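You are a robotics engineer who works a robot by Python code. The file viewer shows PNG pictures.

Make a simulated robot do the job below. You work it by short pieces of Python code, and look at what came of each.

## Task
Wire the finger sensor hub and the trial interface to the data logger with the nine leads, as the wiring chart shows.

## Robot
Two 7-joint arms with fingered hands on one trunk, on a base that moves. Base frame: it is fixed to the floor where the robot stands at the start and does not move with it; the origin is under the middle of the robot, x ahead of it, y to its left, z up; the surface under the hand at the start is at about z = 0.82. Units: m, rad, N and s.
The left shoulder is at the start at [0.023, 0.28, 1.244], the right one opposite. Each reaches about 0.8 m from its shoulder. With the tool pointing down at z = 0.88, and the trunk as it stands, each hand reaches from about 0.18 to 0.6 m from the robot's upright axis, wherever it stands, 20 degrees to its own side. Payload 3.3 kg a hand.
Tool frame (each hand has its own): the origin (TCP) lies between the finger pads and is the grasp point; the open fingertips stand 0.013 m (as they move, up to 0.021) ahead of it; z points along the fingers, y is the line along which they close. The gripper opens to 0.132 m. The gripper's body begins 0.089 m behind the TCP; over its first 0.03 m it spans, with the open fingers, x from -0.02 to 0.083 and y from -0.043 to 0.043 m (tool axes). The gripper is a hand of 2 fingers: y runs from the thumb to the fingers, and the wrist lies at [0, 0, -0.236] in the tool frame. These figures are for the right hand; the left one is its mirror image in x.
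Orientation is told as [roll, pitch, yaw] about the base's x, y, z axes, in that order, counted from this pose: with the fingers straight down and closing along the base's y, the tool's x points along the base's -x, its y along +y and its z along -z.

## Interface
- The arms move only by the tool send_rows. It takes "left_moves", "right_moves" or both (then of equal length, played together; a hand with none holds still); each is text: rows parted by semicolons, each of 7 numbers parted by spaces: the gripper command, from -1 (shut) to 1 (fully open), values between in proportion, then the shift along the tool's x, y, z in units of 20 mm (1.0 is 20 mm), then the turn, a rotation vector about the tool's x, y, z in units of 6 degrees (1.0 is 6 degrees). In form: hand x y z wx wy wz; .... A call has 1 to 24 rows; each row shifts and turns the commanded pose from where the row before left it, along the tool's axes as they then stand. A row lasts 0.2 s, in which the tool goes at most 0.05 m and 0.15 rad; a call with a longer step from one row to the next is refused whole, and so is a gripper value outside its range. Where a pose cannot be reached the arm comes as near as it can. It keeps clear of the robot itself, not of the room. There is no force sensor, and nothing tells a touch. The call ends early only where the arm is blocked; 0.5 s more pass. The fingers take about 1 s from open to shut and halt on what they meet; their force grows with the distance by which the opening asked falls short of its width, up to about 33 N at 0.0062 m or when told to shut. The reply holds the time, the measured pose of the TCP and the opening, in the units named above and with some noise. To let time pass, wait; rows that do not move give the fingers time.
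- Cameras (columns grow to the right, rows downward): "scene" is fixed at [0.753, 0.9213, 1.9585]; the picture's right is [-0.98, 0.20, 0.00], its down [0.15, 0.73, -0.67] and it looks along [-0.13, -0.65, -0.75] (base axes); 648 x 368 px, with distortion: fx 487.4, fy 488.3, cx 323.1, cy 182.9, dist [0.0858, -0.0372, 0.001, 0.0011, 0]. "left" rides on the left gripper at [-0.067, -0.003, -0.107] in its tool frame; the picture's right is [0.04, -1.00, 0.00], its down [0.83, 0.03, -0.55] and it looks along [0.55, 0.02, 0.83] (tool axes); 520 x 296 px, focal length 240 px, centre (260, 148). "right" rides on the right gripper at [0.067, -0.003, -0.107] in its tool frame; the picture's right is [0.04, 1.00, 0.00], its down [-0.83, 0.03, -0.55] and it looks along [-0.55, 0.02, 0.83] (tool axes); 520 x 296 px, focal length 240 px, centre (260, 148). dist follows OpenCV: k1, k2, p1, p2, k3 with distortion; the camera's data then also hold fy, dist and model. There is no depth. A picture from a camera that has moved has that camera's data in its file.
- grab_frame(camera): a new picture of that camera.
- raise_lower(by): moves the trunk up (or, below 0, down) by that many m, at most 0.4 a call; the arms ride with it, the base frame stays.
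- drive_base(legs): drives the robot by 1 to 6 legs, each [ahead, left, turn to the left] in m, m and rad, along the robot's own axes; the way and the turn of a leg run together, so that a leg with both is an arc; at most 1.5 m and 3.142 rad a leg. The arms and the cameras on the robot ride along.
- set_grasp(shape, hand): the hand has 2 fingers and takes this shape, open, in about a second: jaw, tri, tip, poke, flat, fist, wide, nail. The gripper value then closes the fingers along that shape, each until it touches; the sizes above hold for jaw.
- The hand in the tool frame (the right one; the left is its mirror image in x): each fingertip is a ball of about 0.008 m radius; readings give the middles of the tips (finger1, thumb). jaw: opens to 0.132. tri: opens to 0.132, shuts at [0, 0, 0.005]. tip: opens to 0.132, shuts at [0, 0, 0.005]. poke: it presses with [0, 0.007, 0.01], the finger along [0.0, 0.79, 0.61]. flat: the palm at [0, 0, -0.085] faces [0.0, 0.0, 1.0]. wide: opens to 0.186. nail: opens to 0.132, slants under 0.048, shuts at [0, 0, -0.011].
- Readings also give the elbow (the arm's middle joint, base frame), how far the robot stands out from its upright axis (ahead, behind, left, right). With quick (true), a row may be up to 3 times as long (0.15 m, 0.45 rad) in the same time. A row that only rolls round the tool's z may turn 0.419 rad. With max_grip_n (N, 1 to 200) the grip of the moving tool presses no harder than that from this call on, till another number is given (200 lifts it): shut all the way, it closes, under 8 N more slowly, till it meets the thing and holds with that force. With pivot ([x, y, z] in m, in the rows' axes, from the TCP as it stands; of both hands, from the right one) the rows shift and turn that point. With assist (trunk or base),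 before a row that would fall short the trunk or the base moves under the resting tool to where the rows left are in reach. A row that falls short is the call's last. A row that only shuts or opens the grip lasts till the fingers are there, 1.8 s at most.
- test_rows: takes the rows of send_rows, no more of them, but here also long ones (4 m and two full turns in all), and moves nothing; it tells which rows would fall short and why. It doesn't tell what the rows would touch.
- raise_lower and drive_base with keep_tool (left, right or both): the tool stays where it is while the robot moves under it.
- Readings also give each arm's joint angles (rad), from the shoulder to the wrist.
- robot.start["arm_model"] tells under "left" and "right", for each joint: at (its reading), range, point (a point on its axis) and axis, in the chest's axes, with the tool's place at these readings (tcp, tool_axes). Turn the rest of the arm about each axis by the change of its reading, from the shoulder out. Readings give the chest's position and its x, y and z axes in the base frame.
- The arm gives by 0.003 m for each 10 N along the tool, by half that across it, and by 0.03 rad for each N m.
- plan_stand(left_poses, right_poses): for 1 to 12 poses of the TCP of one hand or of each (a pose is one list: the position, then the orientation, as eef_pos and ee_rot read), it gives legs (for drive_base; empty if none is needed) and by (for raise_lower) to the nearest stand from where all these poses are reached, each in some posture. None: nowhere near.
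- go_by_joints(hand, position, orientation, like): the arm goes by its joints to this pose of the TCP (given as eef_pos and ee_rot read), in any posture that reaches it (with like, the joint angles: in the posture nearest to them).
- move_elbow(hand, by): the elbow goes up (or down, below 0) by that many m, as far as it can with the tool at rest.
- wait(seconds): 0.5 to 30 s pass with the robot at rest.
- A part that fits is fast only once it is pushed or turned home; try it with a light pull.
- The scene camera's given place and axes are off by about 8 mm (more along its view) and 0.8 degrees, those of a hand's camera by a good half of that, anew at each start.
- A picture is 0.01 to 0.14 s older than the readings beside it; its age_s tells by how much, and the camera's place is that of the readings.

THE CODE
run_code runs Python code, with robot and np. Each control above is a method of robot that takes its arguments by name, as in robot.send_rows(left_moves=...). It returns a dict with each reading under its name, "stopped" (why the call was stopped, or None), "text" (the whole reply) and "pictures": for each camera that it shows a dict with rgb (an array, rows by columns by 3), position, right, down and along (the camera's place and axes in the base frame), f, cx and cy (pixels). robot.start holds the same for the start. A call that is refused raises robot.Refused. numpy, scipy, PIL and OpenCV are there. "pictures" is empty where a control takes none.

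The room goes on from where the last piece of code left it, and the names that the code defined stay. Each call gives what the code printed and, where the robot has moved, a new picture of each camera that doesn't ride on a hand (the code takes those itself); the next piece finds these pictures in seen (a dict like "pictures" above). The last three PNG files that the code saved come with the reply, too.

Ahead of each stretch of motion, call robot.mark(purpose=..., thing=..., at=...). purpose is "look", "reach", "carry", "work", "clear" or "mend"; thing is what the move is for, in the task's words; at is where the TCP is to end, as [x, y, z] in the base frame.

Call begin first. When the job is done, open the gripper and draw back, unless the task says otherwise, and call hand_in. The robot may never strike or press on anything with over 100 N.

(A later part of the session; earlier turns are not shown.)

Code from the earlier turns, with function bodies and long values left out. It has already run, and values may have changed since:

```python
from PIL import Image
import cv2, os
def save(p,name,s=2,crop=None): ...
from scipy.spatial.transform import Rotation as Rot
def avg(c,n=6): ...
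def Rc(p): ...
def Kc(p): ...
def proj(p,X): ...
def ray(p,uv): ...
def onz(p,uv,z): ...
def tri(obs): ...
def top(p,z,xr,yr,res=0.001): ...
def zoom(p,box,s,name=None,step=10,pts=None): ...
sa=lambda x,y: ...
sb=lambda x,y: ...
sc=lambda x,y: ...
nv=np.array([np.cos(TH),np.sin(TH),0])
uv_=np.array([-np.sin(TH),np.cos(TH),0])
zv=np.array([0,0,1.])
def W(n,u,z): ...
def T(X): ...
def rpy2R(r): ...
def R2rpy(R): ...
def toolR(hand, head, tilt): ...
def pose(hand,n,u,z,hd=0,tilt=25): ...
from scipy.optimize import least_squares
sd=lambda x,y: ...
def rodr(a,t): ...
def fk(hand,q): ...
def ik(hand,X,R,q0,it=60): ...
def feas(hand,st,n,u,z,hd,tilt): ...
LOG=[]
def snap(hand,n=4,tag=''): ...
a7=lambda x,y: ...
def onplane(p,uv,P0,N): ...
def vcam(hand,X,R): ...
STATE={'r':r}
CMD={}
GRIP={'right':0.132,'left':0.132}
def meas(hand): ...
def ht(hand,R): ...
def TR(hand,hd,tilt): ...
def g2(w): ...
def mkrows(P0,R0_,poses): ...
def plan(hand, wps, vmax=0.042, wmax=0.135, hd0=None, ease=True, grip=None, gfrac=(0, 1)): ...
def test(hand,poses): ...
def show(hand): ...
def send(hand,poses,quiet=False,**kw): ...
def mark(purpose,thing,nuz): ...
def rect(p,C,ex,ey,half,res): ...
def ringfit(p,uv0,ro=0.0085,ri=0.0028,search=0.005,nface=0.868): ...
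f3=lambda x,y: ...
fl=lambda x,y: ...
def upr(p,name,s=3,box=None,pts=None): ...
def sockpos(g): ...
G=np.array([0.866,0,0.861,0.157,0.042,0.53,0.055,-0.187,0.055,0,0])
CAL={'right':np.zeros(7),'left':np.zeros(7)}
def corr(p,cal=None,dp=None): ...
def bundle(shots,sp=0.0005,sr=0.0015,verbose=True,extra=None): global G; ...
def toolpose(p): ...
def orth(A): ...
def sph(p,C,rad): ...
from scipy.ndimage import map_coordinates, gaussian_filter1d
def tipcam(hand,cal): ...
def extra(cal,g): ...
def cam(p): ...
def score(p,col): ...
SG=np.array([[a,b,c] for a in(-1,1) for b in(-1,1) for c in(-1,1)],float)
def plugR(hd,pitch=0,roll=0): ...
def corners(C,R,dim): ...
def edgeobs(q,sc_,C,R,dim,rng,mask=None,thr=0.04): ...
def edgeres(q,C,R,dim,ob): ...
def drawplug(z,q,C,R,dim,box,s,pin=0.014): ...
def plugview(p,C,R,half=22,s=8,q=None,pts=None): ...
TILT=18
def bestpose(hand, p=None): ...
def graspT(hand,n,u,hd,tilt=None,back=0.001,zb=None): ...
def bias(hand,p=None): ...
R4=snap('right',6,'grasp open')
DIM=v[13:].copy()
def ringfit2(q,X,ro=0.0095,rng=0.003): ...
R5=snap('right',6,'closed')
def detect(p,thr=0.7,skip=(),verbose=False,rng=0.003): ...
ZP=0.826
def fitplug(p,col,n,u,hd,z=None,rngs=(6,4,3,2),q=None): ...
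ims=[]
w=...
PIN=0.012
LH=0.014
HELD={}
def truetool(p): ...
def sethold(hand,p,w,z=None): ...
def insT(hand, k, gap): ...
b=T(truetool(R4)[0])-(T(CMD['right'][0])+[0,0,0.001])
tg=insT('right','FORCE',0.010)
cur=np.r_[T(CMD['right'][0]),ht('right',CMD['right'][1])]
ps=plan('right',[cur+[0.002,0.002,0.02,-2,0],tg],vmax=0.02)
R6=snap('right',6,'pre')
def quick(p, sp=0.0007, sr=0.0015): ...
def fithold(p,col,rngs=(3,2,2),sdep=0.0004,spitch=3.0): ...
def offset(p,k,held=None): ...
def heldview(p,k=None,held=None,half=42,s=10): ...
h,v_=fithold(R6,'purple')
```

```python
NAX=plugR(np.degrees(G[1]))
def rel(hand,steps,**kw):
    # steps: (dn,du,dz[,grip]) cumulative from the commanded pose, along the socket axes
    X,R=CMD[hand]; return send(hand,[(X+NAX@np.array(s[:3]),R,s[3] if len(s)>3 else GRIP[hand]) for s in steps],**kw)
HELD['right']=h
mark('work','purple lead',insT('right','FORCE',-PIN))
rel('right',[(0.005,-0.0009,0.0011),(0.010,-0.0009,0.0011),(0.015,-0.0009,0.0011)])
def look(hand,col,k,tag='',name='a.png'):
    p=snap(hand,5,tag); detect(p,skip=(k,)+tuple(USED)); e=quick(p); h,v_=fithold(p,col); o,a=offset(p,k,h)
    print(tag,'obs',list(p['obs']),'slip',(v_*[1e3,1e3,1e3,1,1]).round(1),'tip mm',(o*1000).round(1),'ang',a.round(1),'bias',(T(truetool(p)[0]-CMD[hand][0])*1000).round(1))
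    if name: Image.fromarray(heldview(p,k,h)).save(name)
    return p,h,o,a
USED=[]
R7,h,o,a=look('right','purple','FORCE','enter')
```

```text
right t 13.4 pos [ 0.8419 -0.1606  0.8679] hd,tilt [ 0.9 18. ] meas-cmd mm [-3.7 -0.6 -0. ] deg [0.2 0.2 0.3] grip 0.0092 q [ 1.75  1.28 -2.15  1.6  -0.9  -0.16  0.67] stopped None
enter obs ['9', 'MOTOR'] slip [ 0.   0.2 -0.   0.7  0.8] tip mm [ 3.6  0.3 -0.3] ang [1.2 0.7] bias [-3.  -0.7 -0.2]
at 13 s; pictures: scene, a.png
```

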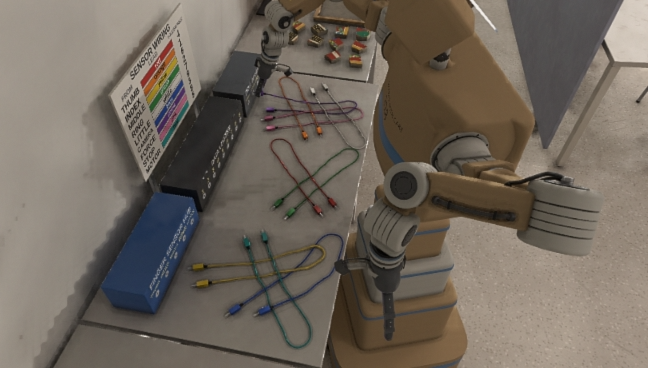

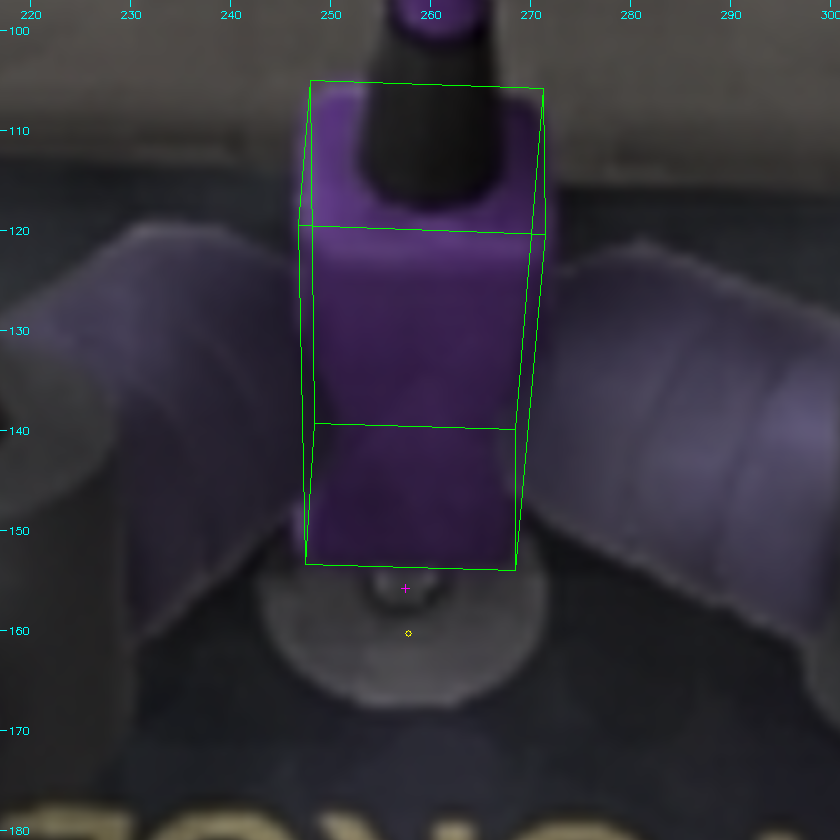

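```python
rel('right',[(0.005,0,0),(0.009,0,0),(0.0118,0,0)])
R8,h,o,a=look('right','purple','FORCE','home')
```

```text
right t 14.4 pos [ 0.8518 -0.1609  0.8676] hd,tilt [ 0.7 17.6] meas-cmd mm [-5.6 -1.  -0.3] deg [-0.   0.6  0.1] grip 0.0092 q [ 1.73  1.25 -2.14  1.54 -0.9  -0.13  0.66] stopped None
home obs ['9', 'STOP', 'MOTOR'] slip [ 0.8  1.7 -0.2  1.9 16.4] tip mm [10.9  1.6  5.1] ang [ 2.3 16. ] bias [-5.3 -0.6 -0.6]
at 14 s; pictures: scene, a.png
```

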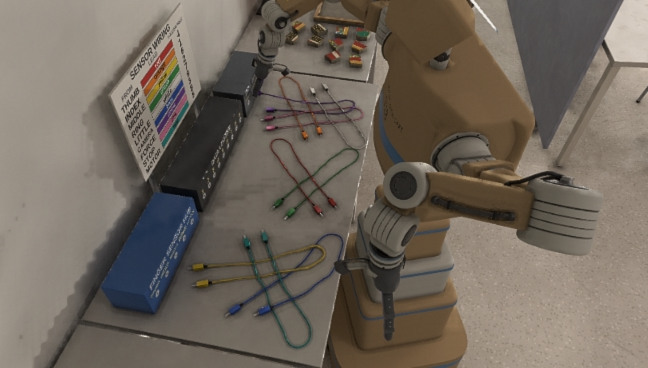

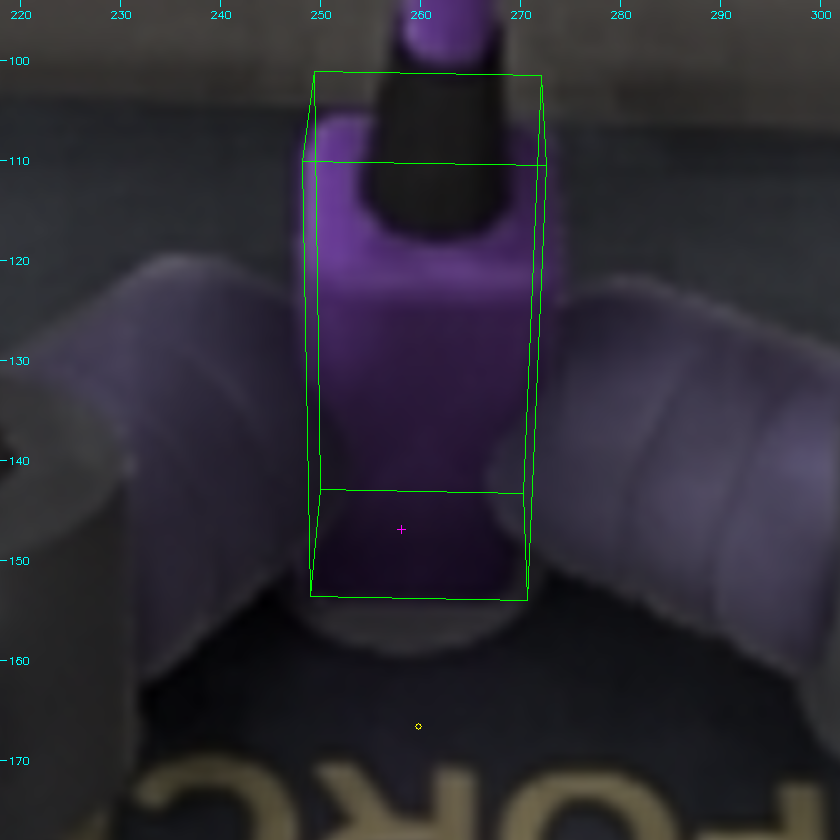

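```python
print('fixed hold: home',offset(R8,'FORCE')[0]*1000,'enter',offset(R7,'FORCE')[0]*1000,'pre',offset(R6,'FORCE')[0]*1000)
rel('right',[(-0.003,0,0),(-0.0055,0,0)])
R9,h,o,a=look('right','purple','FORCE','pull',None)
print('fixed hold: pull',offset(R9,'FORCE')[0]*1000)
Image.fromarray(np.hstack([zoom(p,(220,90,300,180),7) for p in (R7,R8,R9)])).save('a.png')
```

```text
fixed hold: home [13.2222 -0.0226 -1.1621] enter [ 3.7116 -0.0153 -0.6071] pre [-10.1608   1.2047  -0.9939]
right t 15.0 pos [ 0.8512 -0.1608  0.8676] hd,tilt [ 0.7 18. ] meas-cmd mm [-0.7 -0.8 -0.3] deg [0.2 0.2 0.1] grip 0.0091 q [ 1.74  1.26 -2.14  1.56 -0.89 -0.14  0.66] stopped None
pull obs ['STOP'] slip [ 0.2  1.4 -0.2 -0.3 15.3] tip mm [10.   0.4  5.7] ang [-0.  15.1] bias [-1.  -0.1  0.1]
fixed hold: pull [11.9839  0.4277 -0.3592]
at 15 s; pictures: scene, a.png
```

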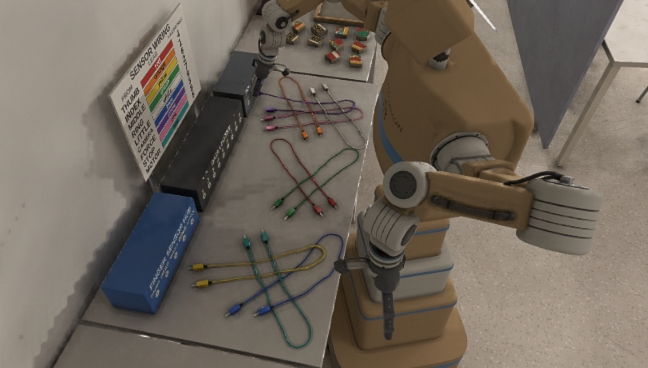

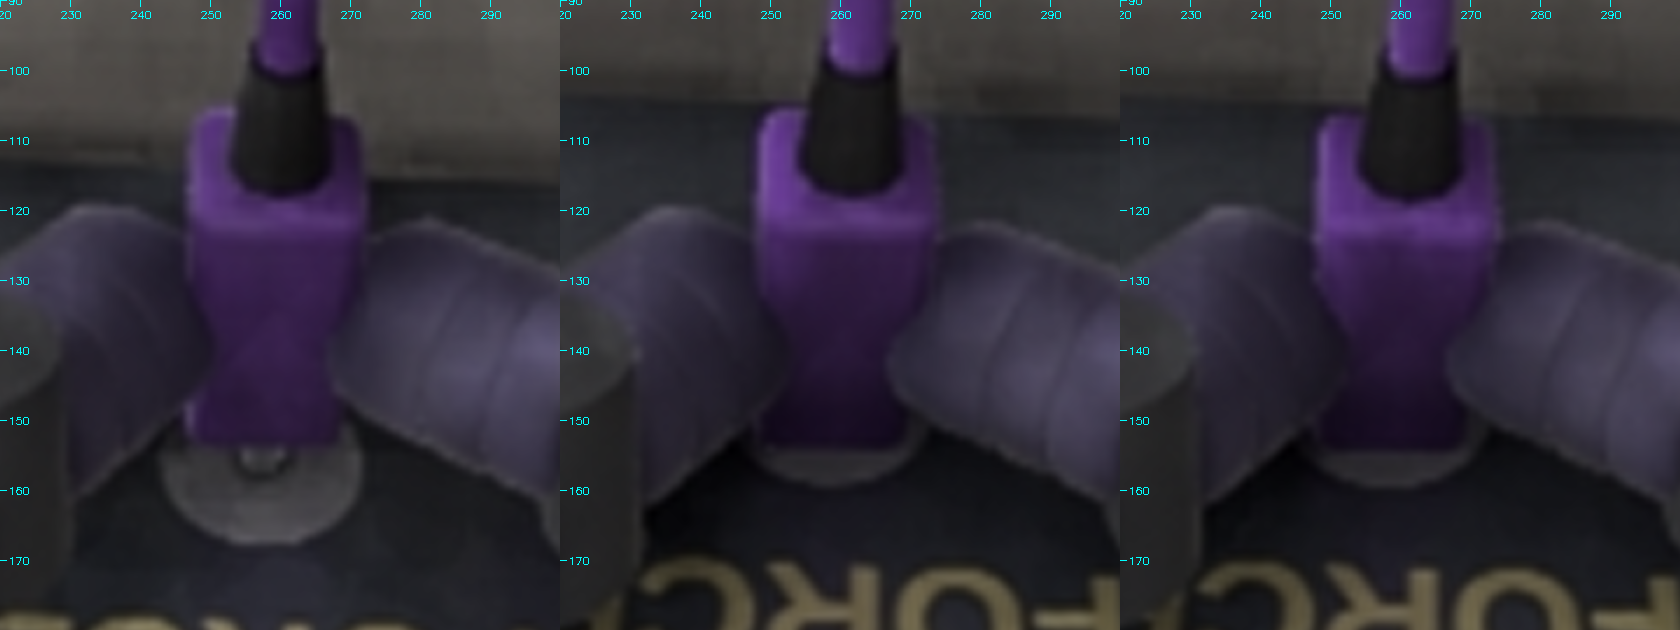

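```python
def fithold(p,col,rngs=(3,2,2),sdep=0.0004,spitch=2.0):
    hand=p['hand']; q=tipcam(hand,CAL[hand]); q['rgb']=p['rgb']; sc_=score(p,col); C0,R0_=HELD[hand]
    d=C0-q['position']; d/=np.linalg.norm(d); e=np.cross([0,1.,0],d); e/=np.linalg.norm(e); B=np.array([[0,1.,0],e,d])
    mask=np.zeros(sc_.shape,bool); tv=proj(q,[[0,0,0.005]])[0,1]; mask[int(tv-9):int(tv+13)]=True
    P_=lambda v:(C0+v[:3]@B,R0_@Rot.from_euler('ZY',[v[3],-v[4]],degrees=True).as_matrix())
    v=np.zeros(5)
    for rng in rngs:
        ob=[o for o in edgeobs(q,sc_,*P_(v),DIM,rng,mask) if not (SG[o[0],0]<0 and SG[o[1],0]<0)]
        s=least_squares(lambda v:np.r_[edgeres(q,*P_(v),DIM,ob)/0.6,v/[.003,.002,sdep,5,spitch]],v,loss='soft_l1',f_scale=1,x_scale=[.001]*3+[1,1]); v=s.x
    return P_(v),v
rel('right',[(-0.0012,0,0)])
R10,h,o,a=look('right','purple','FORCE','pull2',None)
print('fixed hold: pull',offset(R10,'FORCE')[0]*1000)
Image.fromarray(np.hstack([zoom(p,(220,90,300,180),7) for p in (R8,R9,R10)])).save('a.png')
for p in (R8,R9,R10): print(p['rgb'][150:163,256:262].mean((1,2)).round())
```

```text
right t 15.3 pos [ 0.8508 -0.1588  0.868 ] hd,tilt [ 0.9 18.1] meas-cmd mm [0.1 1.2 0.1] deg [0.2 0.1 0.2] grip 0.0091 q [ 1.74  1.26 -2.14  1.56 -0.89 -0.15  0.66] stopped None
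pull2 obs ['STOP'] slip [ 0.  -0.2  0.   1.8 -0. ] tip mm [12.   1.3 -0.1] ang [ 2.2 -0.2] bias [ 0.  -0.1  0.2]
fixed hold: pull [11.8364  0.4605 -0.2308]
[24. 24. 24. 23. 30. 42. 42. 43. 45. 40. 23. 22. 24.]
[24. 25. 25. 23. 27. 41. 42. 42. 45. 47. 26. 22. 24.]
[24. 24. 25. 23. 26. 41. 42. 43. 45. 47. 26. 22. 24.]
at 15 s; pictures: scene, a.png
```

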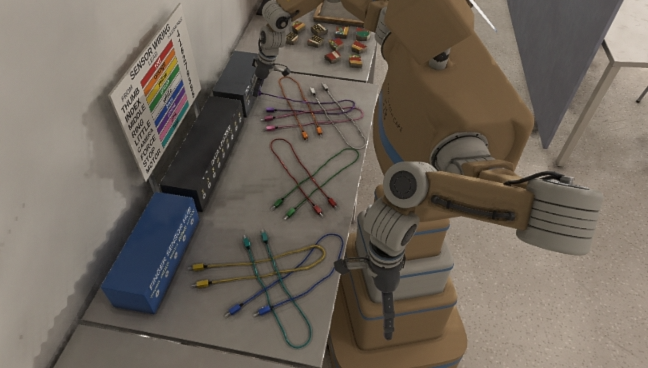

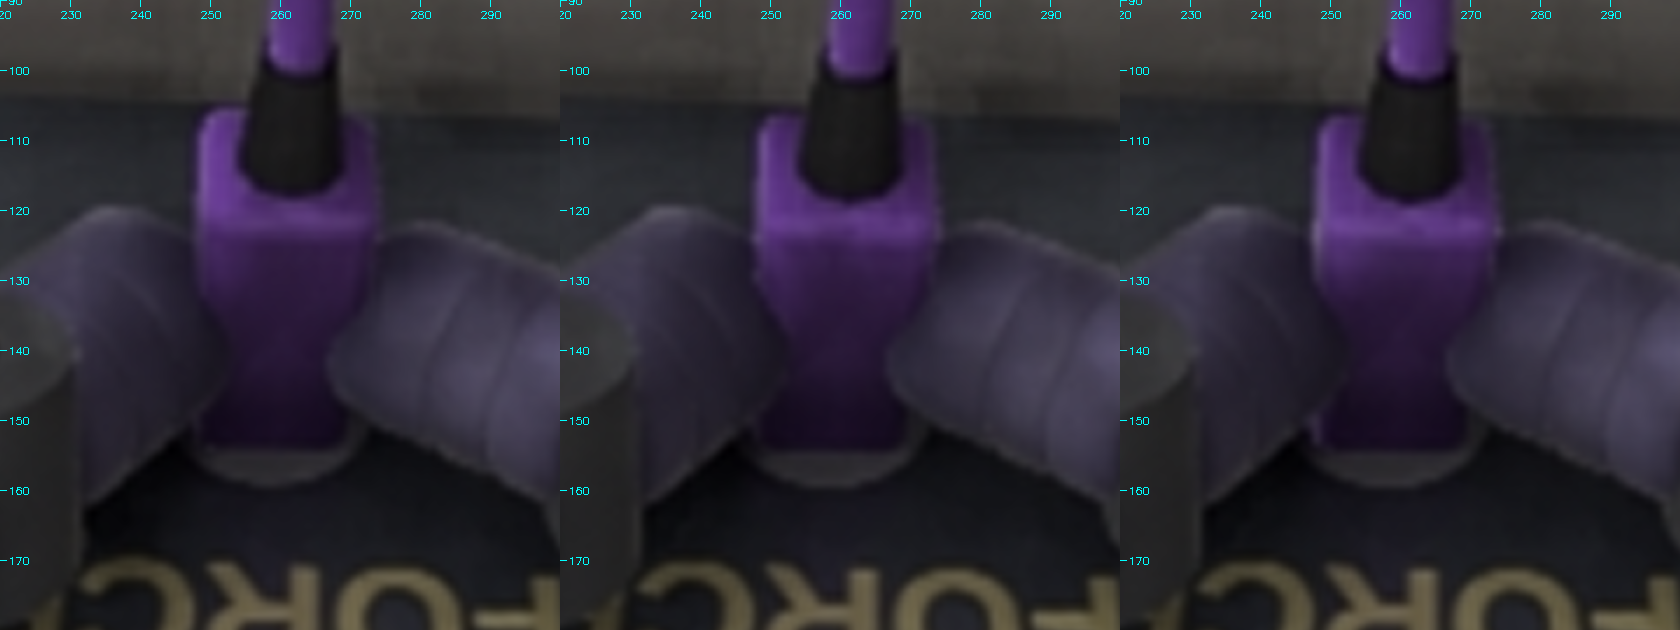

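```python
USED=['FORCE']
ZG=0.8352; OPEN=0.030
def graspT(hand,n,u,hd,tilt=None,back=0.0015):
    tilt=TILT if tilt is None else tilt
    R=TR(hand,hd,tilt); B=W(n,u,0)-plugR(hd)[:,0]*back-R@[0,-0.0005,0.0055]; t=T(B); t[2]=ZG-0.0055*(np.cos(np.radians(18))-np.cos(np.radians(tilt)))
    return np.r_[t,hd,tilt]
def hoverT(hand,n,u,hd,tilt=None,h=0.05):
    g=graspT(hand,n,u,hd,tilt); g[:2]-=0.25*h*np.array([np.cos(np.radians(hd)),np.sin(np.radians(hd))]); g[2]+=h; return g
def curT(hand): return np.r_[T(CMD[hand][0]),ht(hand,CMD[hand][1])]
def release(hand,col,op=0.026):
    c=curT(hand); up=c+[-0.008,0,0.028,0,0]
    mark('clear',col+' lead',up)
    X,R=CMD[hand]; send(hand,[(X+NAX[:,0]*0.001,R,op)],quiet=True)
    return up
def goover(hand,col,est,via=(),tilt=None,h=0.05,dry=False,**kw):
    hv=hoverT(hand,*est,tilt,h)
    ps=plan(hand,list(via)+[hv],grip=OPEN,gfrac=(0.4,1),**kw)
    t=test(hand,ps)
    if dry or not t.startswith('every'): print(len(ps),t); 
    if dry: return
    assert t.startswith('every')
    mark('reach',col+' lead',graspT(hand,*est,tilt)); send(hand,ps)
    return seeplug(hand,col,est)
def blob(p,col,est,rad=0.05):
    # coarse search for the plug near the estimate
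    q=cam(p); sc_=score(p,col); best=[]
    res=0.001; a=np.arange(-rad-0.02,rad+0.0201,res); A,B=np.meshgrid(a,a,indexing='ij')
    uv=proj(q,W(est[0],est[1],ZP+0.004)+A.reshape(-1,1)*nv+B.reshape(-1,1)*uv_)
    im=map_coordinates(sc_,[uv[:,1],uv[:,0]],order=1,cval=np.median(sc_)).reshape(A.shape).astype(np.float32)
    b=np.arange(-0.02,0.0201,res); U,V=np.meshgrid(b,b,indexing='ij')
    for hd in np.arange(est[2]-30,est[2]+31,3):
        c,s=np.cos(np.radians(hd)),np.sin(np.radians(hd)); x=U*c+V*s; y=-U*s+V*c
        t=((abs(x+0.002)<0.016)&(abs(y)<0.0068)).astype(np.float32); t-=t.mean()
        m=cv2.matchTemplate(im,t,cv2.TM_CCORR); i,j=np.unravel_index(m.argmax(),m.shape); best.append((m.max(),est[0]-rad+i*res,est[1]-rad+j*res,hd))
    return max(best)[1:]
def seeplug(hand,col,est,rad=0.018):
    p=snap(hand,5,'over '+col); detect(p,skip=USED); quick(p)
    e=blob(p,col,est,rad); w,n_,rms=fitplug(p,col,*e,rngs=(4,3,2,2))
    print('plug',w,'n',n_,'rms',round(rms,2),'moved',((w-est)*[1e3,1e3,1]).round(1),'obs',list(p['obs']))
    z=cv2.resize(p['rgb'],None,fx=2,fy=2,interpolation=cv2.INTER_CUBIC); pv=plugview(p,W(w[0],w[1],ZP),plugR(w[2]),37,8)
    Image.fromarray(np.hstack([z,pv])).save('a.png')
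    STATE['over']=(p,w); return w
up=release('right','purple')
w=goover('right','purple',np.array([0.7955,-0.1194,10.7]),via=[up],vmax=0.025)
```

```text
right t 18.1 pos [ 0.7765 -0.1213  0.8866] hd,tilt [10.6 18.1] meas-cmd mm [-3.4  0.5  1.4] deg [-0.1 -0.1 -0.1] grip 0.0313 q [ 1.79  1.42 -2.09  1.97 -1.02 -0.3   0.68] stopped None
plug [ 0.7956 -0.1197 10.6956] n 60 rms 0.3 moved [ 0.1 -0.3 -0. ] obs ['5', '6', '7', 'CAMERA', 'MOTOR']
at 18 s; pictures: scene, a.png
```

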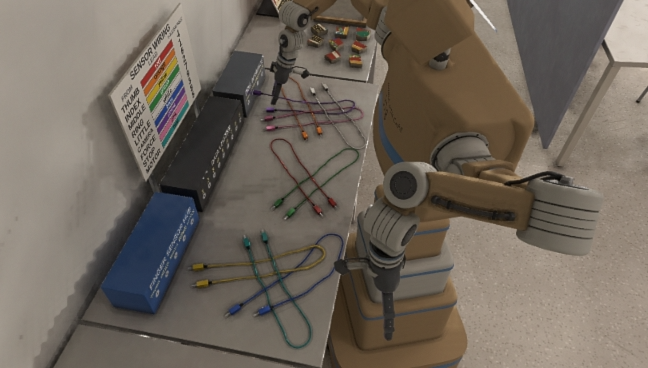

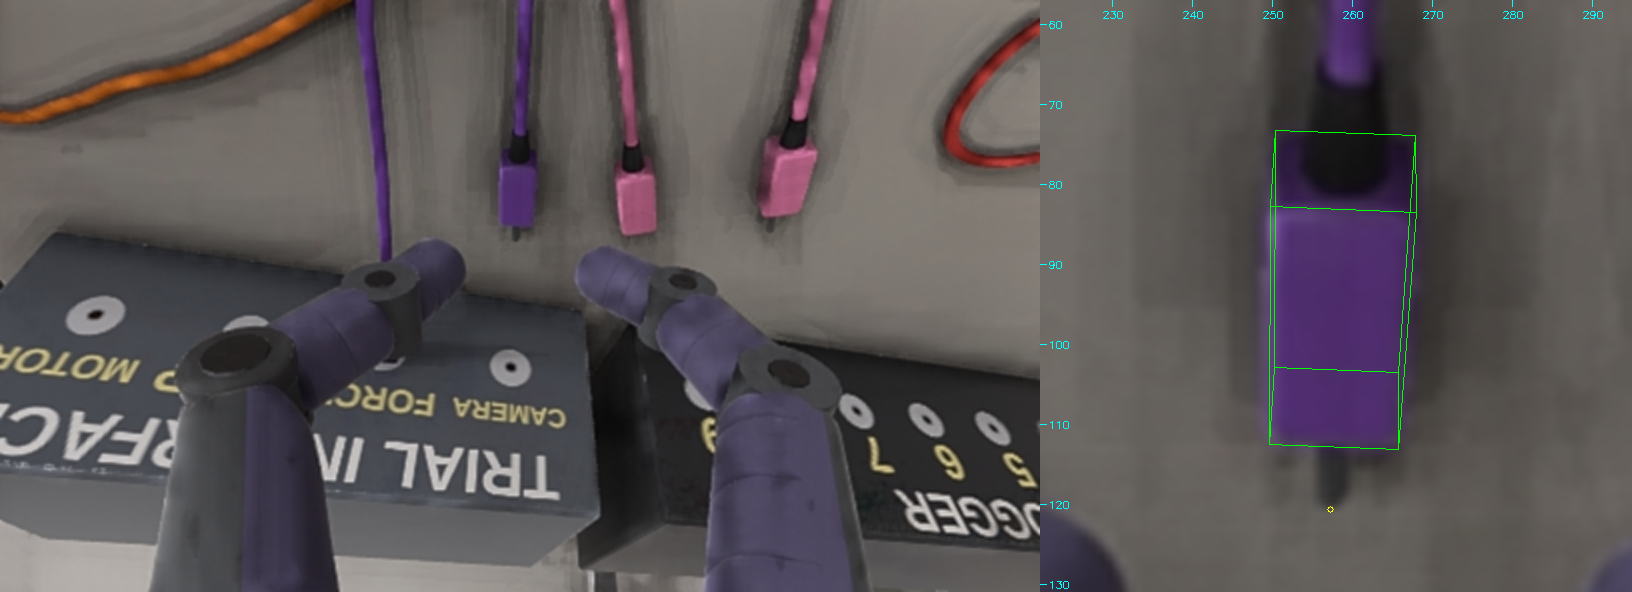

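```python
def grab(hand,col,w=None,tilt=None,op=0.024,dz=0,back=0.0015):
    p,w0=STATE['over']; w=w0 if w is None else w
    Xt,Rt=truetool(p); Xm,Rm=meas(hand); Xt=Xt if len(p.get('obs',{}))>=2 else (Xt+Xm)/2
    b=T(Xt-CMD[hand][0]); 
    if len(p.get('obs',{}))<2: b[:2]=T(truetool(p)[0]-CMD[hand][0])[:2]
    g=graspT(hand,*w,tilt,back); g[:3]-=b; g[2]+=dz; g[3]-=(ht(hand,Rt)[0]-ht(hand,CMD[hand][1])[0]+180)%360-180; print('bias',(b*1e3).round(1))
    c=curT(hand); g[3]+=360*round((c[3]-g[3])/360)
    mid=g.copy(); mid[:2]-=0.004*np.array([np.cos(np.radians(g[3])),np.sin(np.radians(g[3]))]); mid[2]+=0.02
    ps=plan(hand,[mid,g],grip=op,gfrac=(0,0.5),vmax=0.025)
    X,R,_=ps[-1]; ps+=[(X,R,op),(X,R,0.0)]
    mark('reach',col+' lead',g); r=send(hand,ps)
    p=snap(hand,5,'held '+col); detect(p,skip=USED); quick(p)
    if len(p['obs'])<2:
        Xc,_=toolpose(p); p['dp']=np.r_[(meas(hand)[0]-Xc)/2,0,0,0]
    X,R=truetool(p); C=T(X+R@np.array([0.0006,-0.001,0.009]))
    w2,n_,rms=fitplug(p,col,w[0],w[1],w[2],rngs=(5,4,3,2)); sethold(hand,p,w2); BIAS[hand]=b
    Ct,Rp=HELD[hand]; print('held',w2,'rms',round(rms,2),'Ct',(Ct*1e3).round(1),'tool z',X[2].round(4),'yaw in hand',np.degrees(np.arcsin(Rp[1,0])).round(1),'obs',list(p['obs']),r[hand+'_fingertips'])
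    Image.fromarray(np.hstack([cv2.resize(p['rgb'],None,fx=2,fy=2,interpolation=cv2.INTER_CUBIC),heldview(p,None,None,37,8)])).save('a.png')
    STATE['held']=p
BIAS={}
grab('right','purple')
```

```text
bias [-1.9  0.6  0.6]
right t 20.1 pos [ 0.7934 -0.1207  0.8362] hd,tilt [10.6 18.2] meas-cmd mm [-0.9 -0.3  1.6] deg [ 0.1 -0.1 -0.1] grip 0.008 q [ 1.62  1.32 -2.13  1.82 -0.79 -0.31  0.61] stopped None
held [ 0.7956 -0.1196 10.7134] rms 0.27 Ct [0.4 0.4 9.7] tool z 0.8353 yaw in hand 0.0 obs ['6', '7', '8', 'CAMERA', 'STOP'] [[-0.0001, 0.0147, 0.0059], [-0.0001, -0.0131, 0.005]]
at 20 s; pictures: scene, a.png
```

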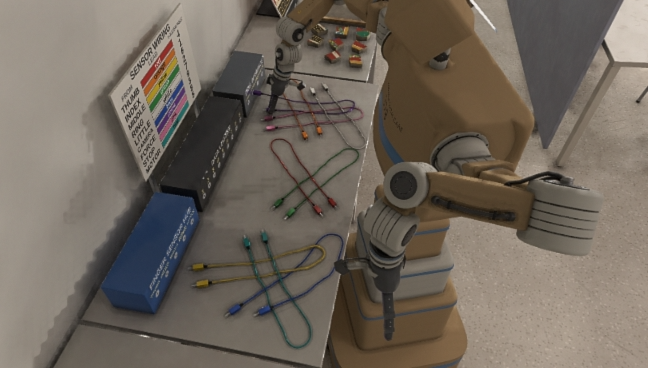

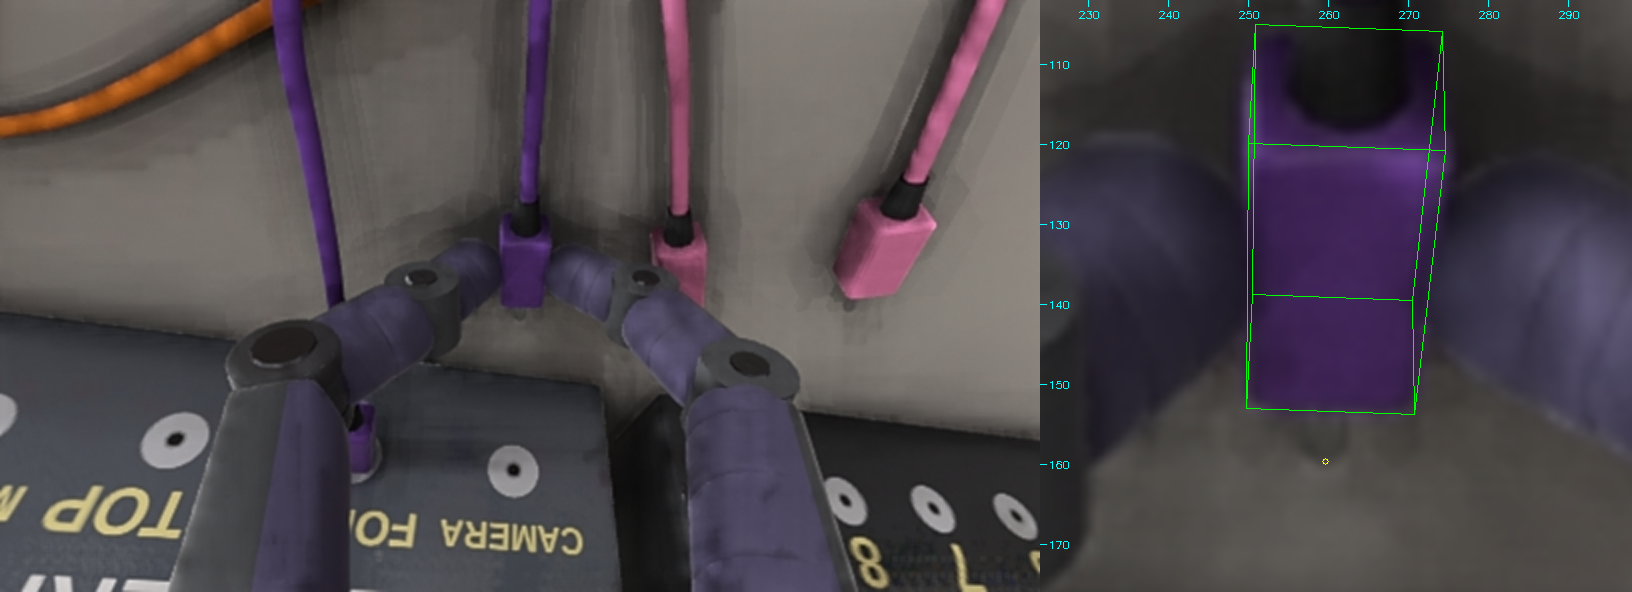

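```python
def carry(hand,col,k,via=(),lift=0.04,dry=False,gap=0.010,vmax=0.035,last=(-0.022,0,0.012),**kw):
    tg=insT(hand,k,gap); tg[:3]-=BIAS[hand]; c=curT(hand)
    if 'hd0' in kw: c[3]+=360*round((kw['hd0']-c[3])/360)
    wps=([c+[0,0,lift,0,0]] if lift else [])+[np.array(v,float) for v in via]+([tg+np.r_[last,0,0]] if last else [])+[tg]
    ps=plan(hand,wps,vmax=vmax,**kw); t=test(hand,ps)
    if dry or not t.startswith('every'): print(len(ps),t)
    if dry: return
    assert t.startswith('every')
    mark('carry',col+' lead',tg); send(hand,ps)
    return pre(hand,col,k)
def pre(hand,col,k):
    p=snap(hand,6,'pre '+k); detect(p,skip=USED,thr=0.6,rng=0.004); e=quick(p); h,v_=fithold(p,col); o,a=offset(p,k,h)
    print('obs',list(p['obs']),'res',None if e is None else round(e,2),'slip',(v_*[1e3,1e3,1e3,1,1]).round(1),'tip mm',(o*1000).round(1),'ang',a.round(1),'bias',(T(truetool(p)[0]-CMD[hand][0])*1000).round(1),'dp',(p['dp']*1e3).round(1))
    Image.fromarray(np.hstack([cv2.resize(p['rgb'],None,fx=1.7,fy=1.7,interpolation=cv2.INTER_CUBIC)[:500],heldview(p,k,h,42,8)[172:672] if False else cv2.resize(heldview(p,k,h,42,10),(500,500),interpolation=cv2.INTER_AREA)])).save('a.png')
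    Image.fromarray(heldview(p,k,h,42,10)).save('b.png')
    STATE['pre']=(p,h,o,a)
carry('right','purple','3',via=[(0.795,0.05,0.90,4,18)])
```

```text
right t 24.0 pos [0.826  0.239  0.8695] hd,tilt [ 0.3 18.2] meas-cmd mm [-2.8 -0.7  1.6] deg [ 0.2 -0.   0. ] grip 0.0087 q [ 1.55  0.1  -1.93  1.04 -1.17 -0.16  1.36] stopped None
obs ['1', '3', '6'] res 0.07 slip [-0.1 -0.6  0.   3.1 -0. ] tip mm [-9.7  0.2  0.4] ang [3.2 0.1] bias [-2.  -0.5  0.5] dp [-0.9 -0.1 -0.1 -0.8  0.4  1.1]
at 24 s; pictures: scene, a.png, b.png
```

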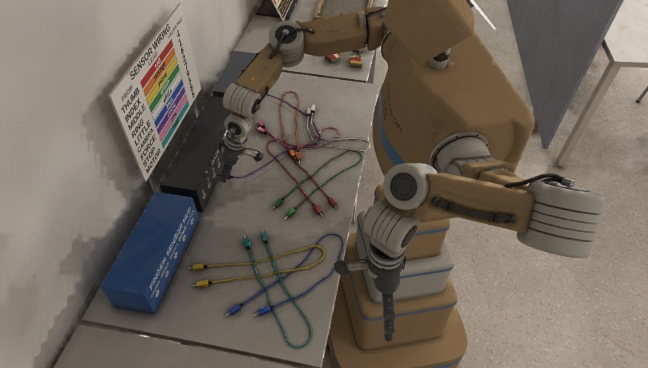

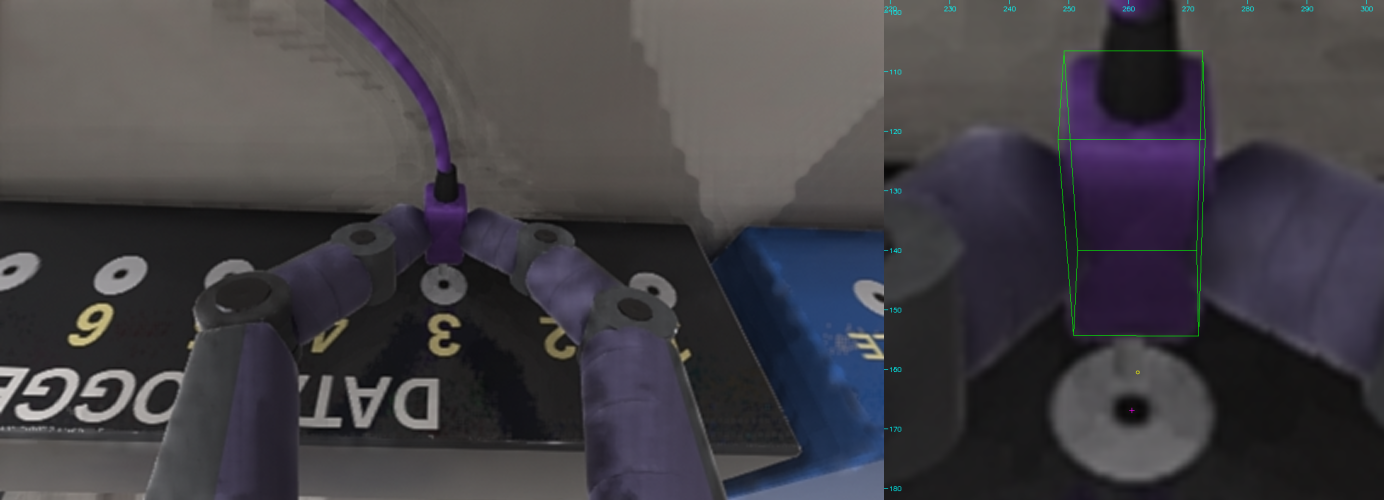

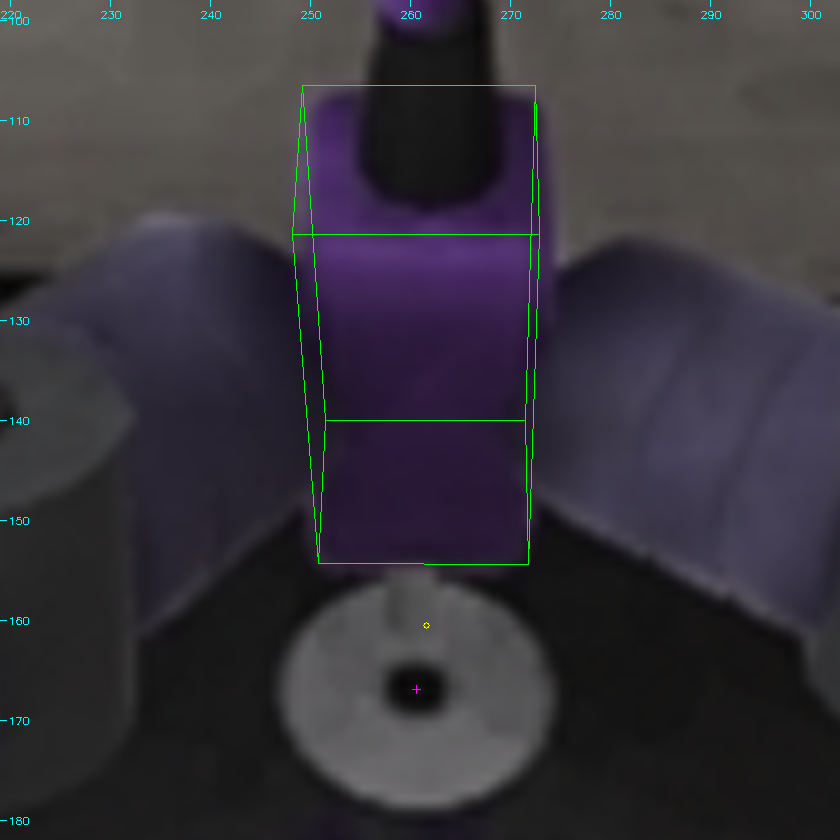

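```python
def barx(g,uv,width,sign,rows=1.5,rng=4):
    xs=np.arange(-rng-width,rng+width+.01,0.1); ys=np.arange(-rows,rows+.01,0.5)
    Xg,Yg=np.meshgrid(uv[0]+xs,uv[1]+ys); pr=sign*map_coordinates(g,[Yg,Xg],order=3).mean(0); d=gaussian_filter1d(pr,6,order=1)*10
    cs=np.arange(-rng,rng+.01,0.05); l=np.interp(cs-width/2,xs,d); r_=-np.interp(cs+width/2,xs,d); sc_=np.minimum(l,r_)+0.5*(l+r_); k=sc_.argmax()
    return uv[0]+cs[k],min(l[k],r_[k])
def fithold(p,col,rngs=(3,2,2),sdep=0.0004,spitch=2.0,pin=True):
    hand=p['hand']; q=tipcam(hand,CAL[hand]); q['rgb']=p['rgb']; sc_=score(p,col); C0,R0_=HELD[hand]
    d=C0-q['position']; d/=np.linalg.norm(d); e=np.cross([0,1.,0],d); e/=np.linalg.norm(e); B=np.array([[0,1.,0],e,d])
    mask=np.zeros(sc_.shape,bool); tv=proj(q,[[0,0,0.005]])[0,1]; mask[int(tv-9):int(tv+13)]=True
    P_=lambda v:(C0+v[:3]@B,R0_@Rot.from_euler('ZY',[v[3],-v[4]],degrees=True).as_matrix())
    ax=lambda v,s:proj(q,P_(v)[0]+P_(v)[1][:,0]*s)[0]
    v=np.zeros(5); g=p['rgb'].astype(float)
    for rng in rngs:
        ob=[o for o in edgeobs(q,sc_,*P_(v),DIM,rng,mask) if not (SG[o[0],0]<0 and SG[o[1],0]<0)]
        xp,sp_=barx(g.min(2),ax(v,0.0235),5.5,1,1.0); xb,sb_=barx(g.max(2),ax(v,-0.0155),13,-1,1.5)
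        wp=(1/0.08 if (sp_>2.5 and pin) else 0); wb=1/0.12 if sb_>2.5 else 0
        s=least_squares(lambda v:np.r_[edgeres(q,*P_(v),DIM,ob)/0.8,(ax(v,0.0235)[0]-xp)*wp,(ax(v,-0.0155)[0]-xb)*wb,v/[.003,.002,sdep,4,spitch]],v,loss='huber',f_scale=3,x_scale=[.001]*3+[1,1]); v=s.x
    STATE['bars']=np.round([xp,sp_,xb,sb_],1)
    return P_(v),v
pre('right','purple','3'); print(STATE['bars'])
S1=avg('scene',6); zoom(S1,(220,70,380,230),7,'a.png')
```

```text
obs ['1', '3', '6'] res 0.06 slip [ 0.6 -0.5  0.   2.7  0. ] tip mm [-9.8  0.8  0.4] ang [2.8 0.2] bias [-2.  -0.5  0.5] dp [-0.9 -0.1 -0.1 -0.8  0.4  1.1]
[262.4   6.6 262.3  15.3]
at 24 s; pictures: b.png, a.png
```

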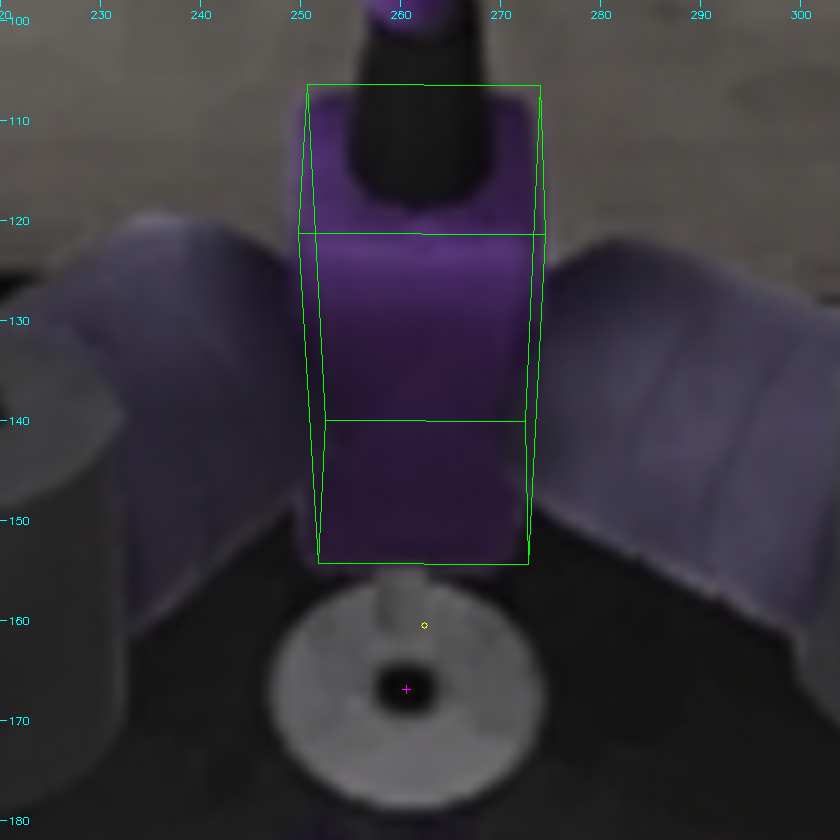

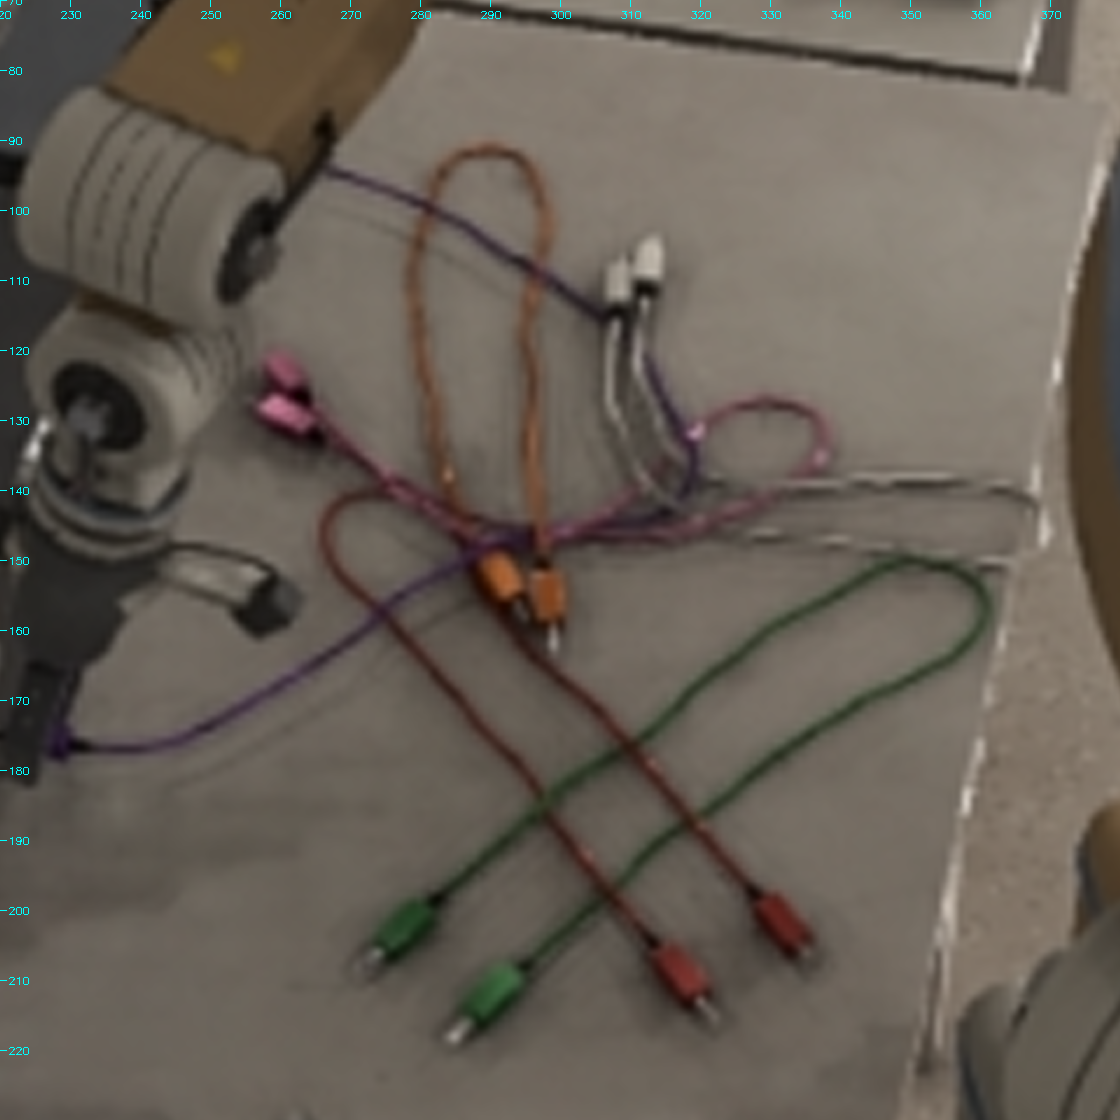

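```python
def enter(hand,col,k,du=None,dz=None,depth=0.0048):
    p,h,o,a=STATE['pre']; HELD[hand]=h
    du=-o[1] if du is None else du; dz=-o[2]-0.0002 if dz is None else dz; D=-o[0]+depth
    STATE['b0']=T(truetool(p)[0]-CMD[hand][0])
    mark('work',col+' lead',insT(hand,k,-PIN))
    rel(hand,[(D*0.36,du,dz),(D*0.68,du,dz),(D,du,dz)],quiet=True)
    return chk(hand,col,k,'enter')
def chk(hand,col,k,tag):
    p=snap(hand,5,tag+' '+k); detect(p,skip=[k]+USED,thr=0.6); quick(p); o,a=offset(p,k); b=T(truetool(p)[0]-CMD[hand][0]); bm=T(meas(hand)[0]-CMD[hand][0])
    print(tag,'obs',list(p['obs']),'tip mm',(o*1000).round(1),'lag',((b-STATE['b0'])*1000).round(1),'lag(read)',((bm-STATE['b0'])*1000).round(1),'grip',STATE['r'][hand+'_grip_width'])
    STATE[tag]=(p,o,b-STATE['b0']); return p,o,b-STATE['b0']
def strip(ps,name='a.png'): Image.fromarray(np.hstack([zoom(np.clip(p['rgb']*1.6,0,255).astype(np.uint8),(225,90,295,185),6) for p in ps])).save(name)
p,o,lag=enter('right','purple','3',du=0.0006,dz=-0.0006); strip([STATE['pre'][0],p])
```

```text
enter obs ['1', '5', '6'] tip mm [ 4.8  1.8 -0.3] lag [0.  0.4 0.1] lag(read) [-1.4  0.6  1.2] grip 0.0088
at 26 s; pictures: scene, a.png
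```

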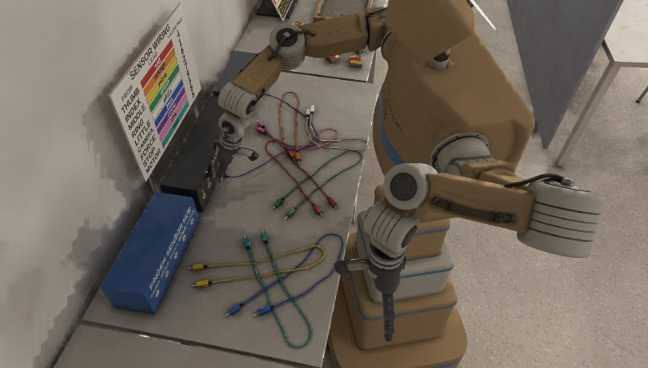

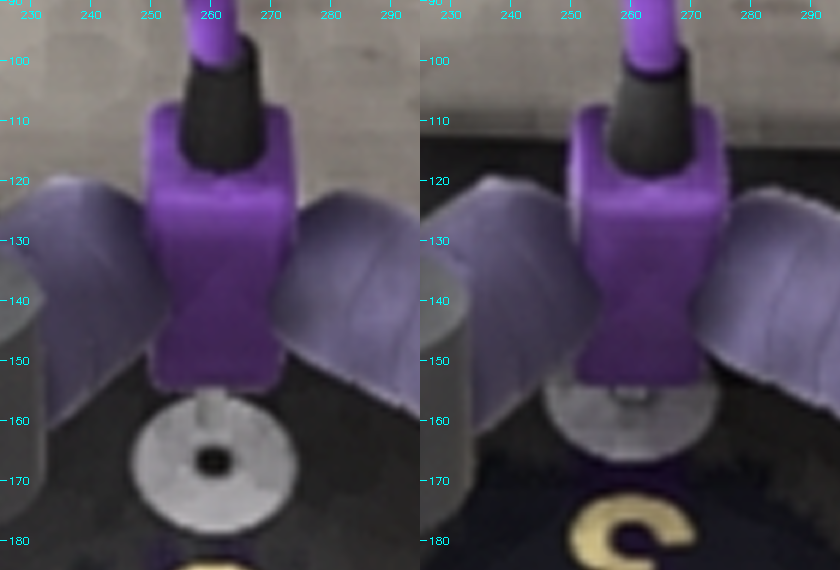

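```python
def home(hand,col,k,over=0.0036,pull=0.0016):
    p,o,lag=STATE['enter']
    D=PIN-o[0]+lag[0]+over
    rel(hand,[(D*0.45,0,0),(D*0.8,0,0),(D,0,0)],quiet=True)
    p1,o1,lag1=chk(hand,col,k,'home')
    B=over+pull
    rel(hand,[(-B*0.6,0,0),(-B,0,0)],quiet=True)
    p2,o2,lag2=chk(hand,col,k,'pull')
    strip([STATE['pre'][0],p,p1,p2])
    if k not in USED: USED.append(k)
home('right','purple','3')
```

```text
home obs ['1', '5', '6'] tip mm [13.3  1.7 -1.5] lag [-2.2  0.4 -0.9] lag(read) [-1.3  0.3 -1.4] grip 0.0093
pull obs ['1', '5', '6'] tip mm [12.7  1.4 -0.8] lag [ 2.2  0.1 -0.5] lag(read) [ 1.7 -0.3 -0.6] grip 0.0095
at 28 s; pictures: scene, a.png
```

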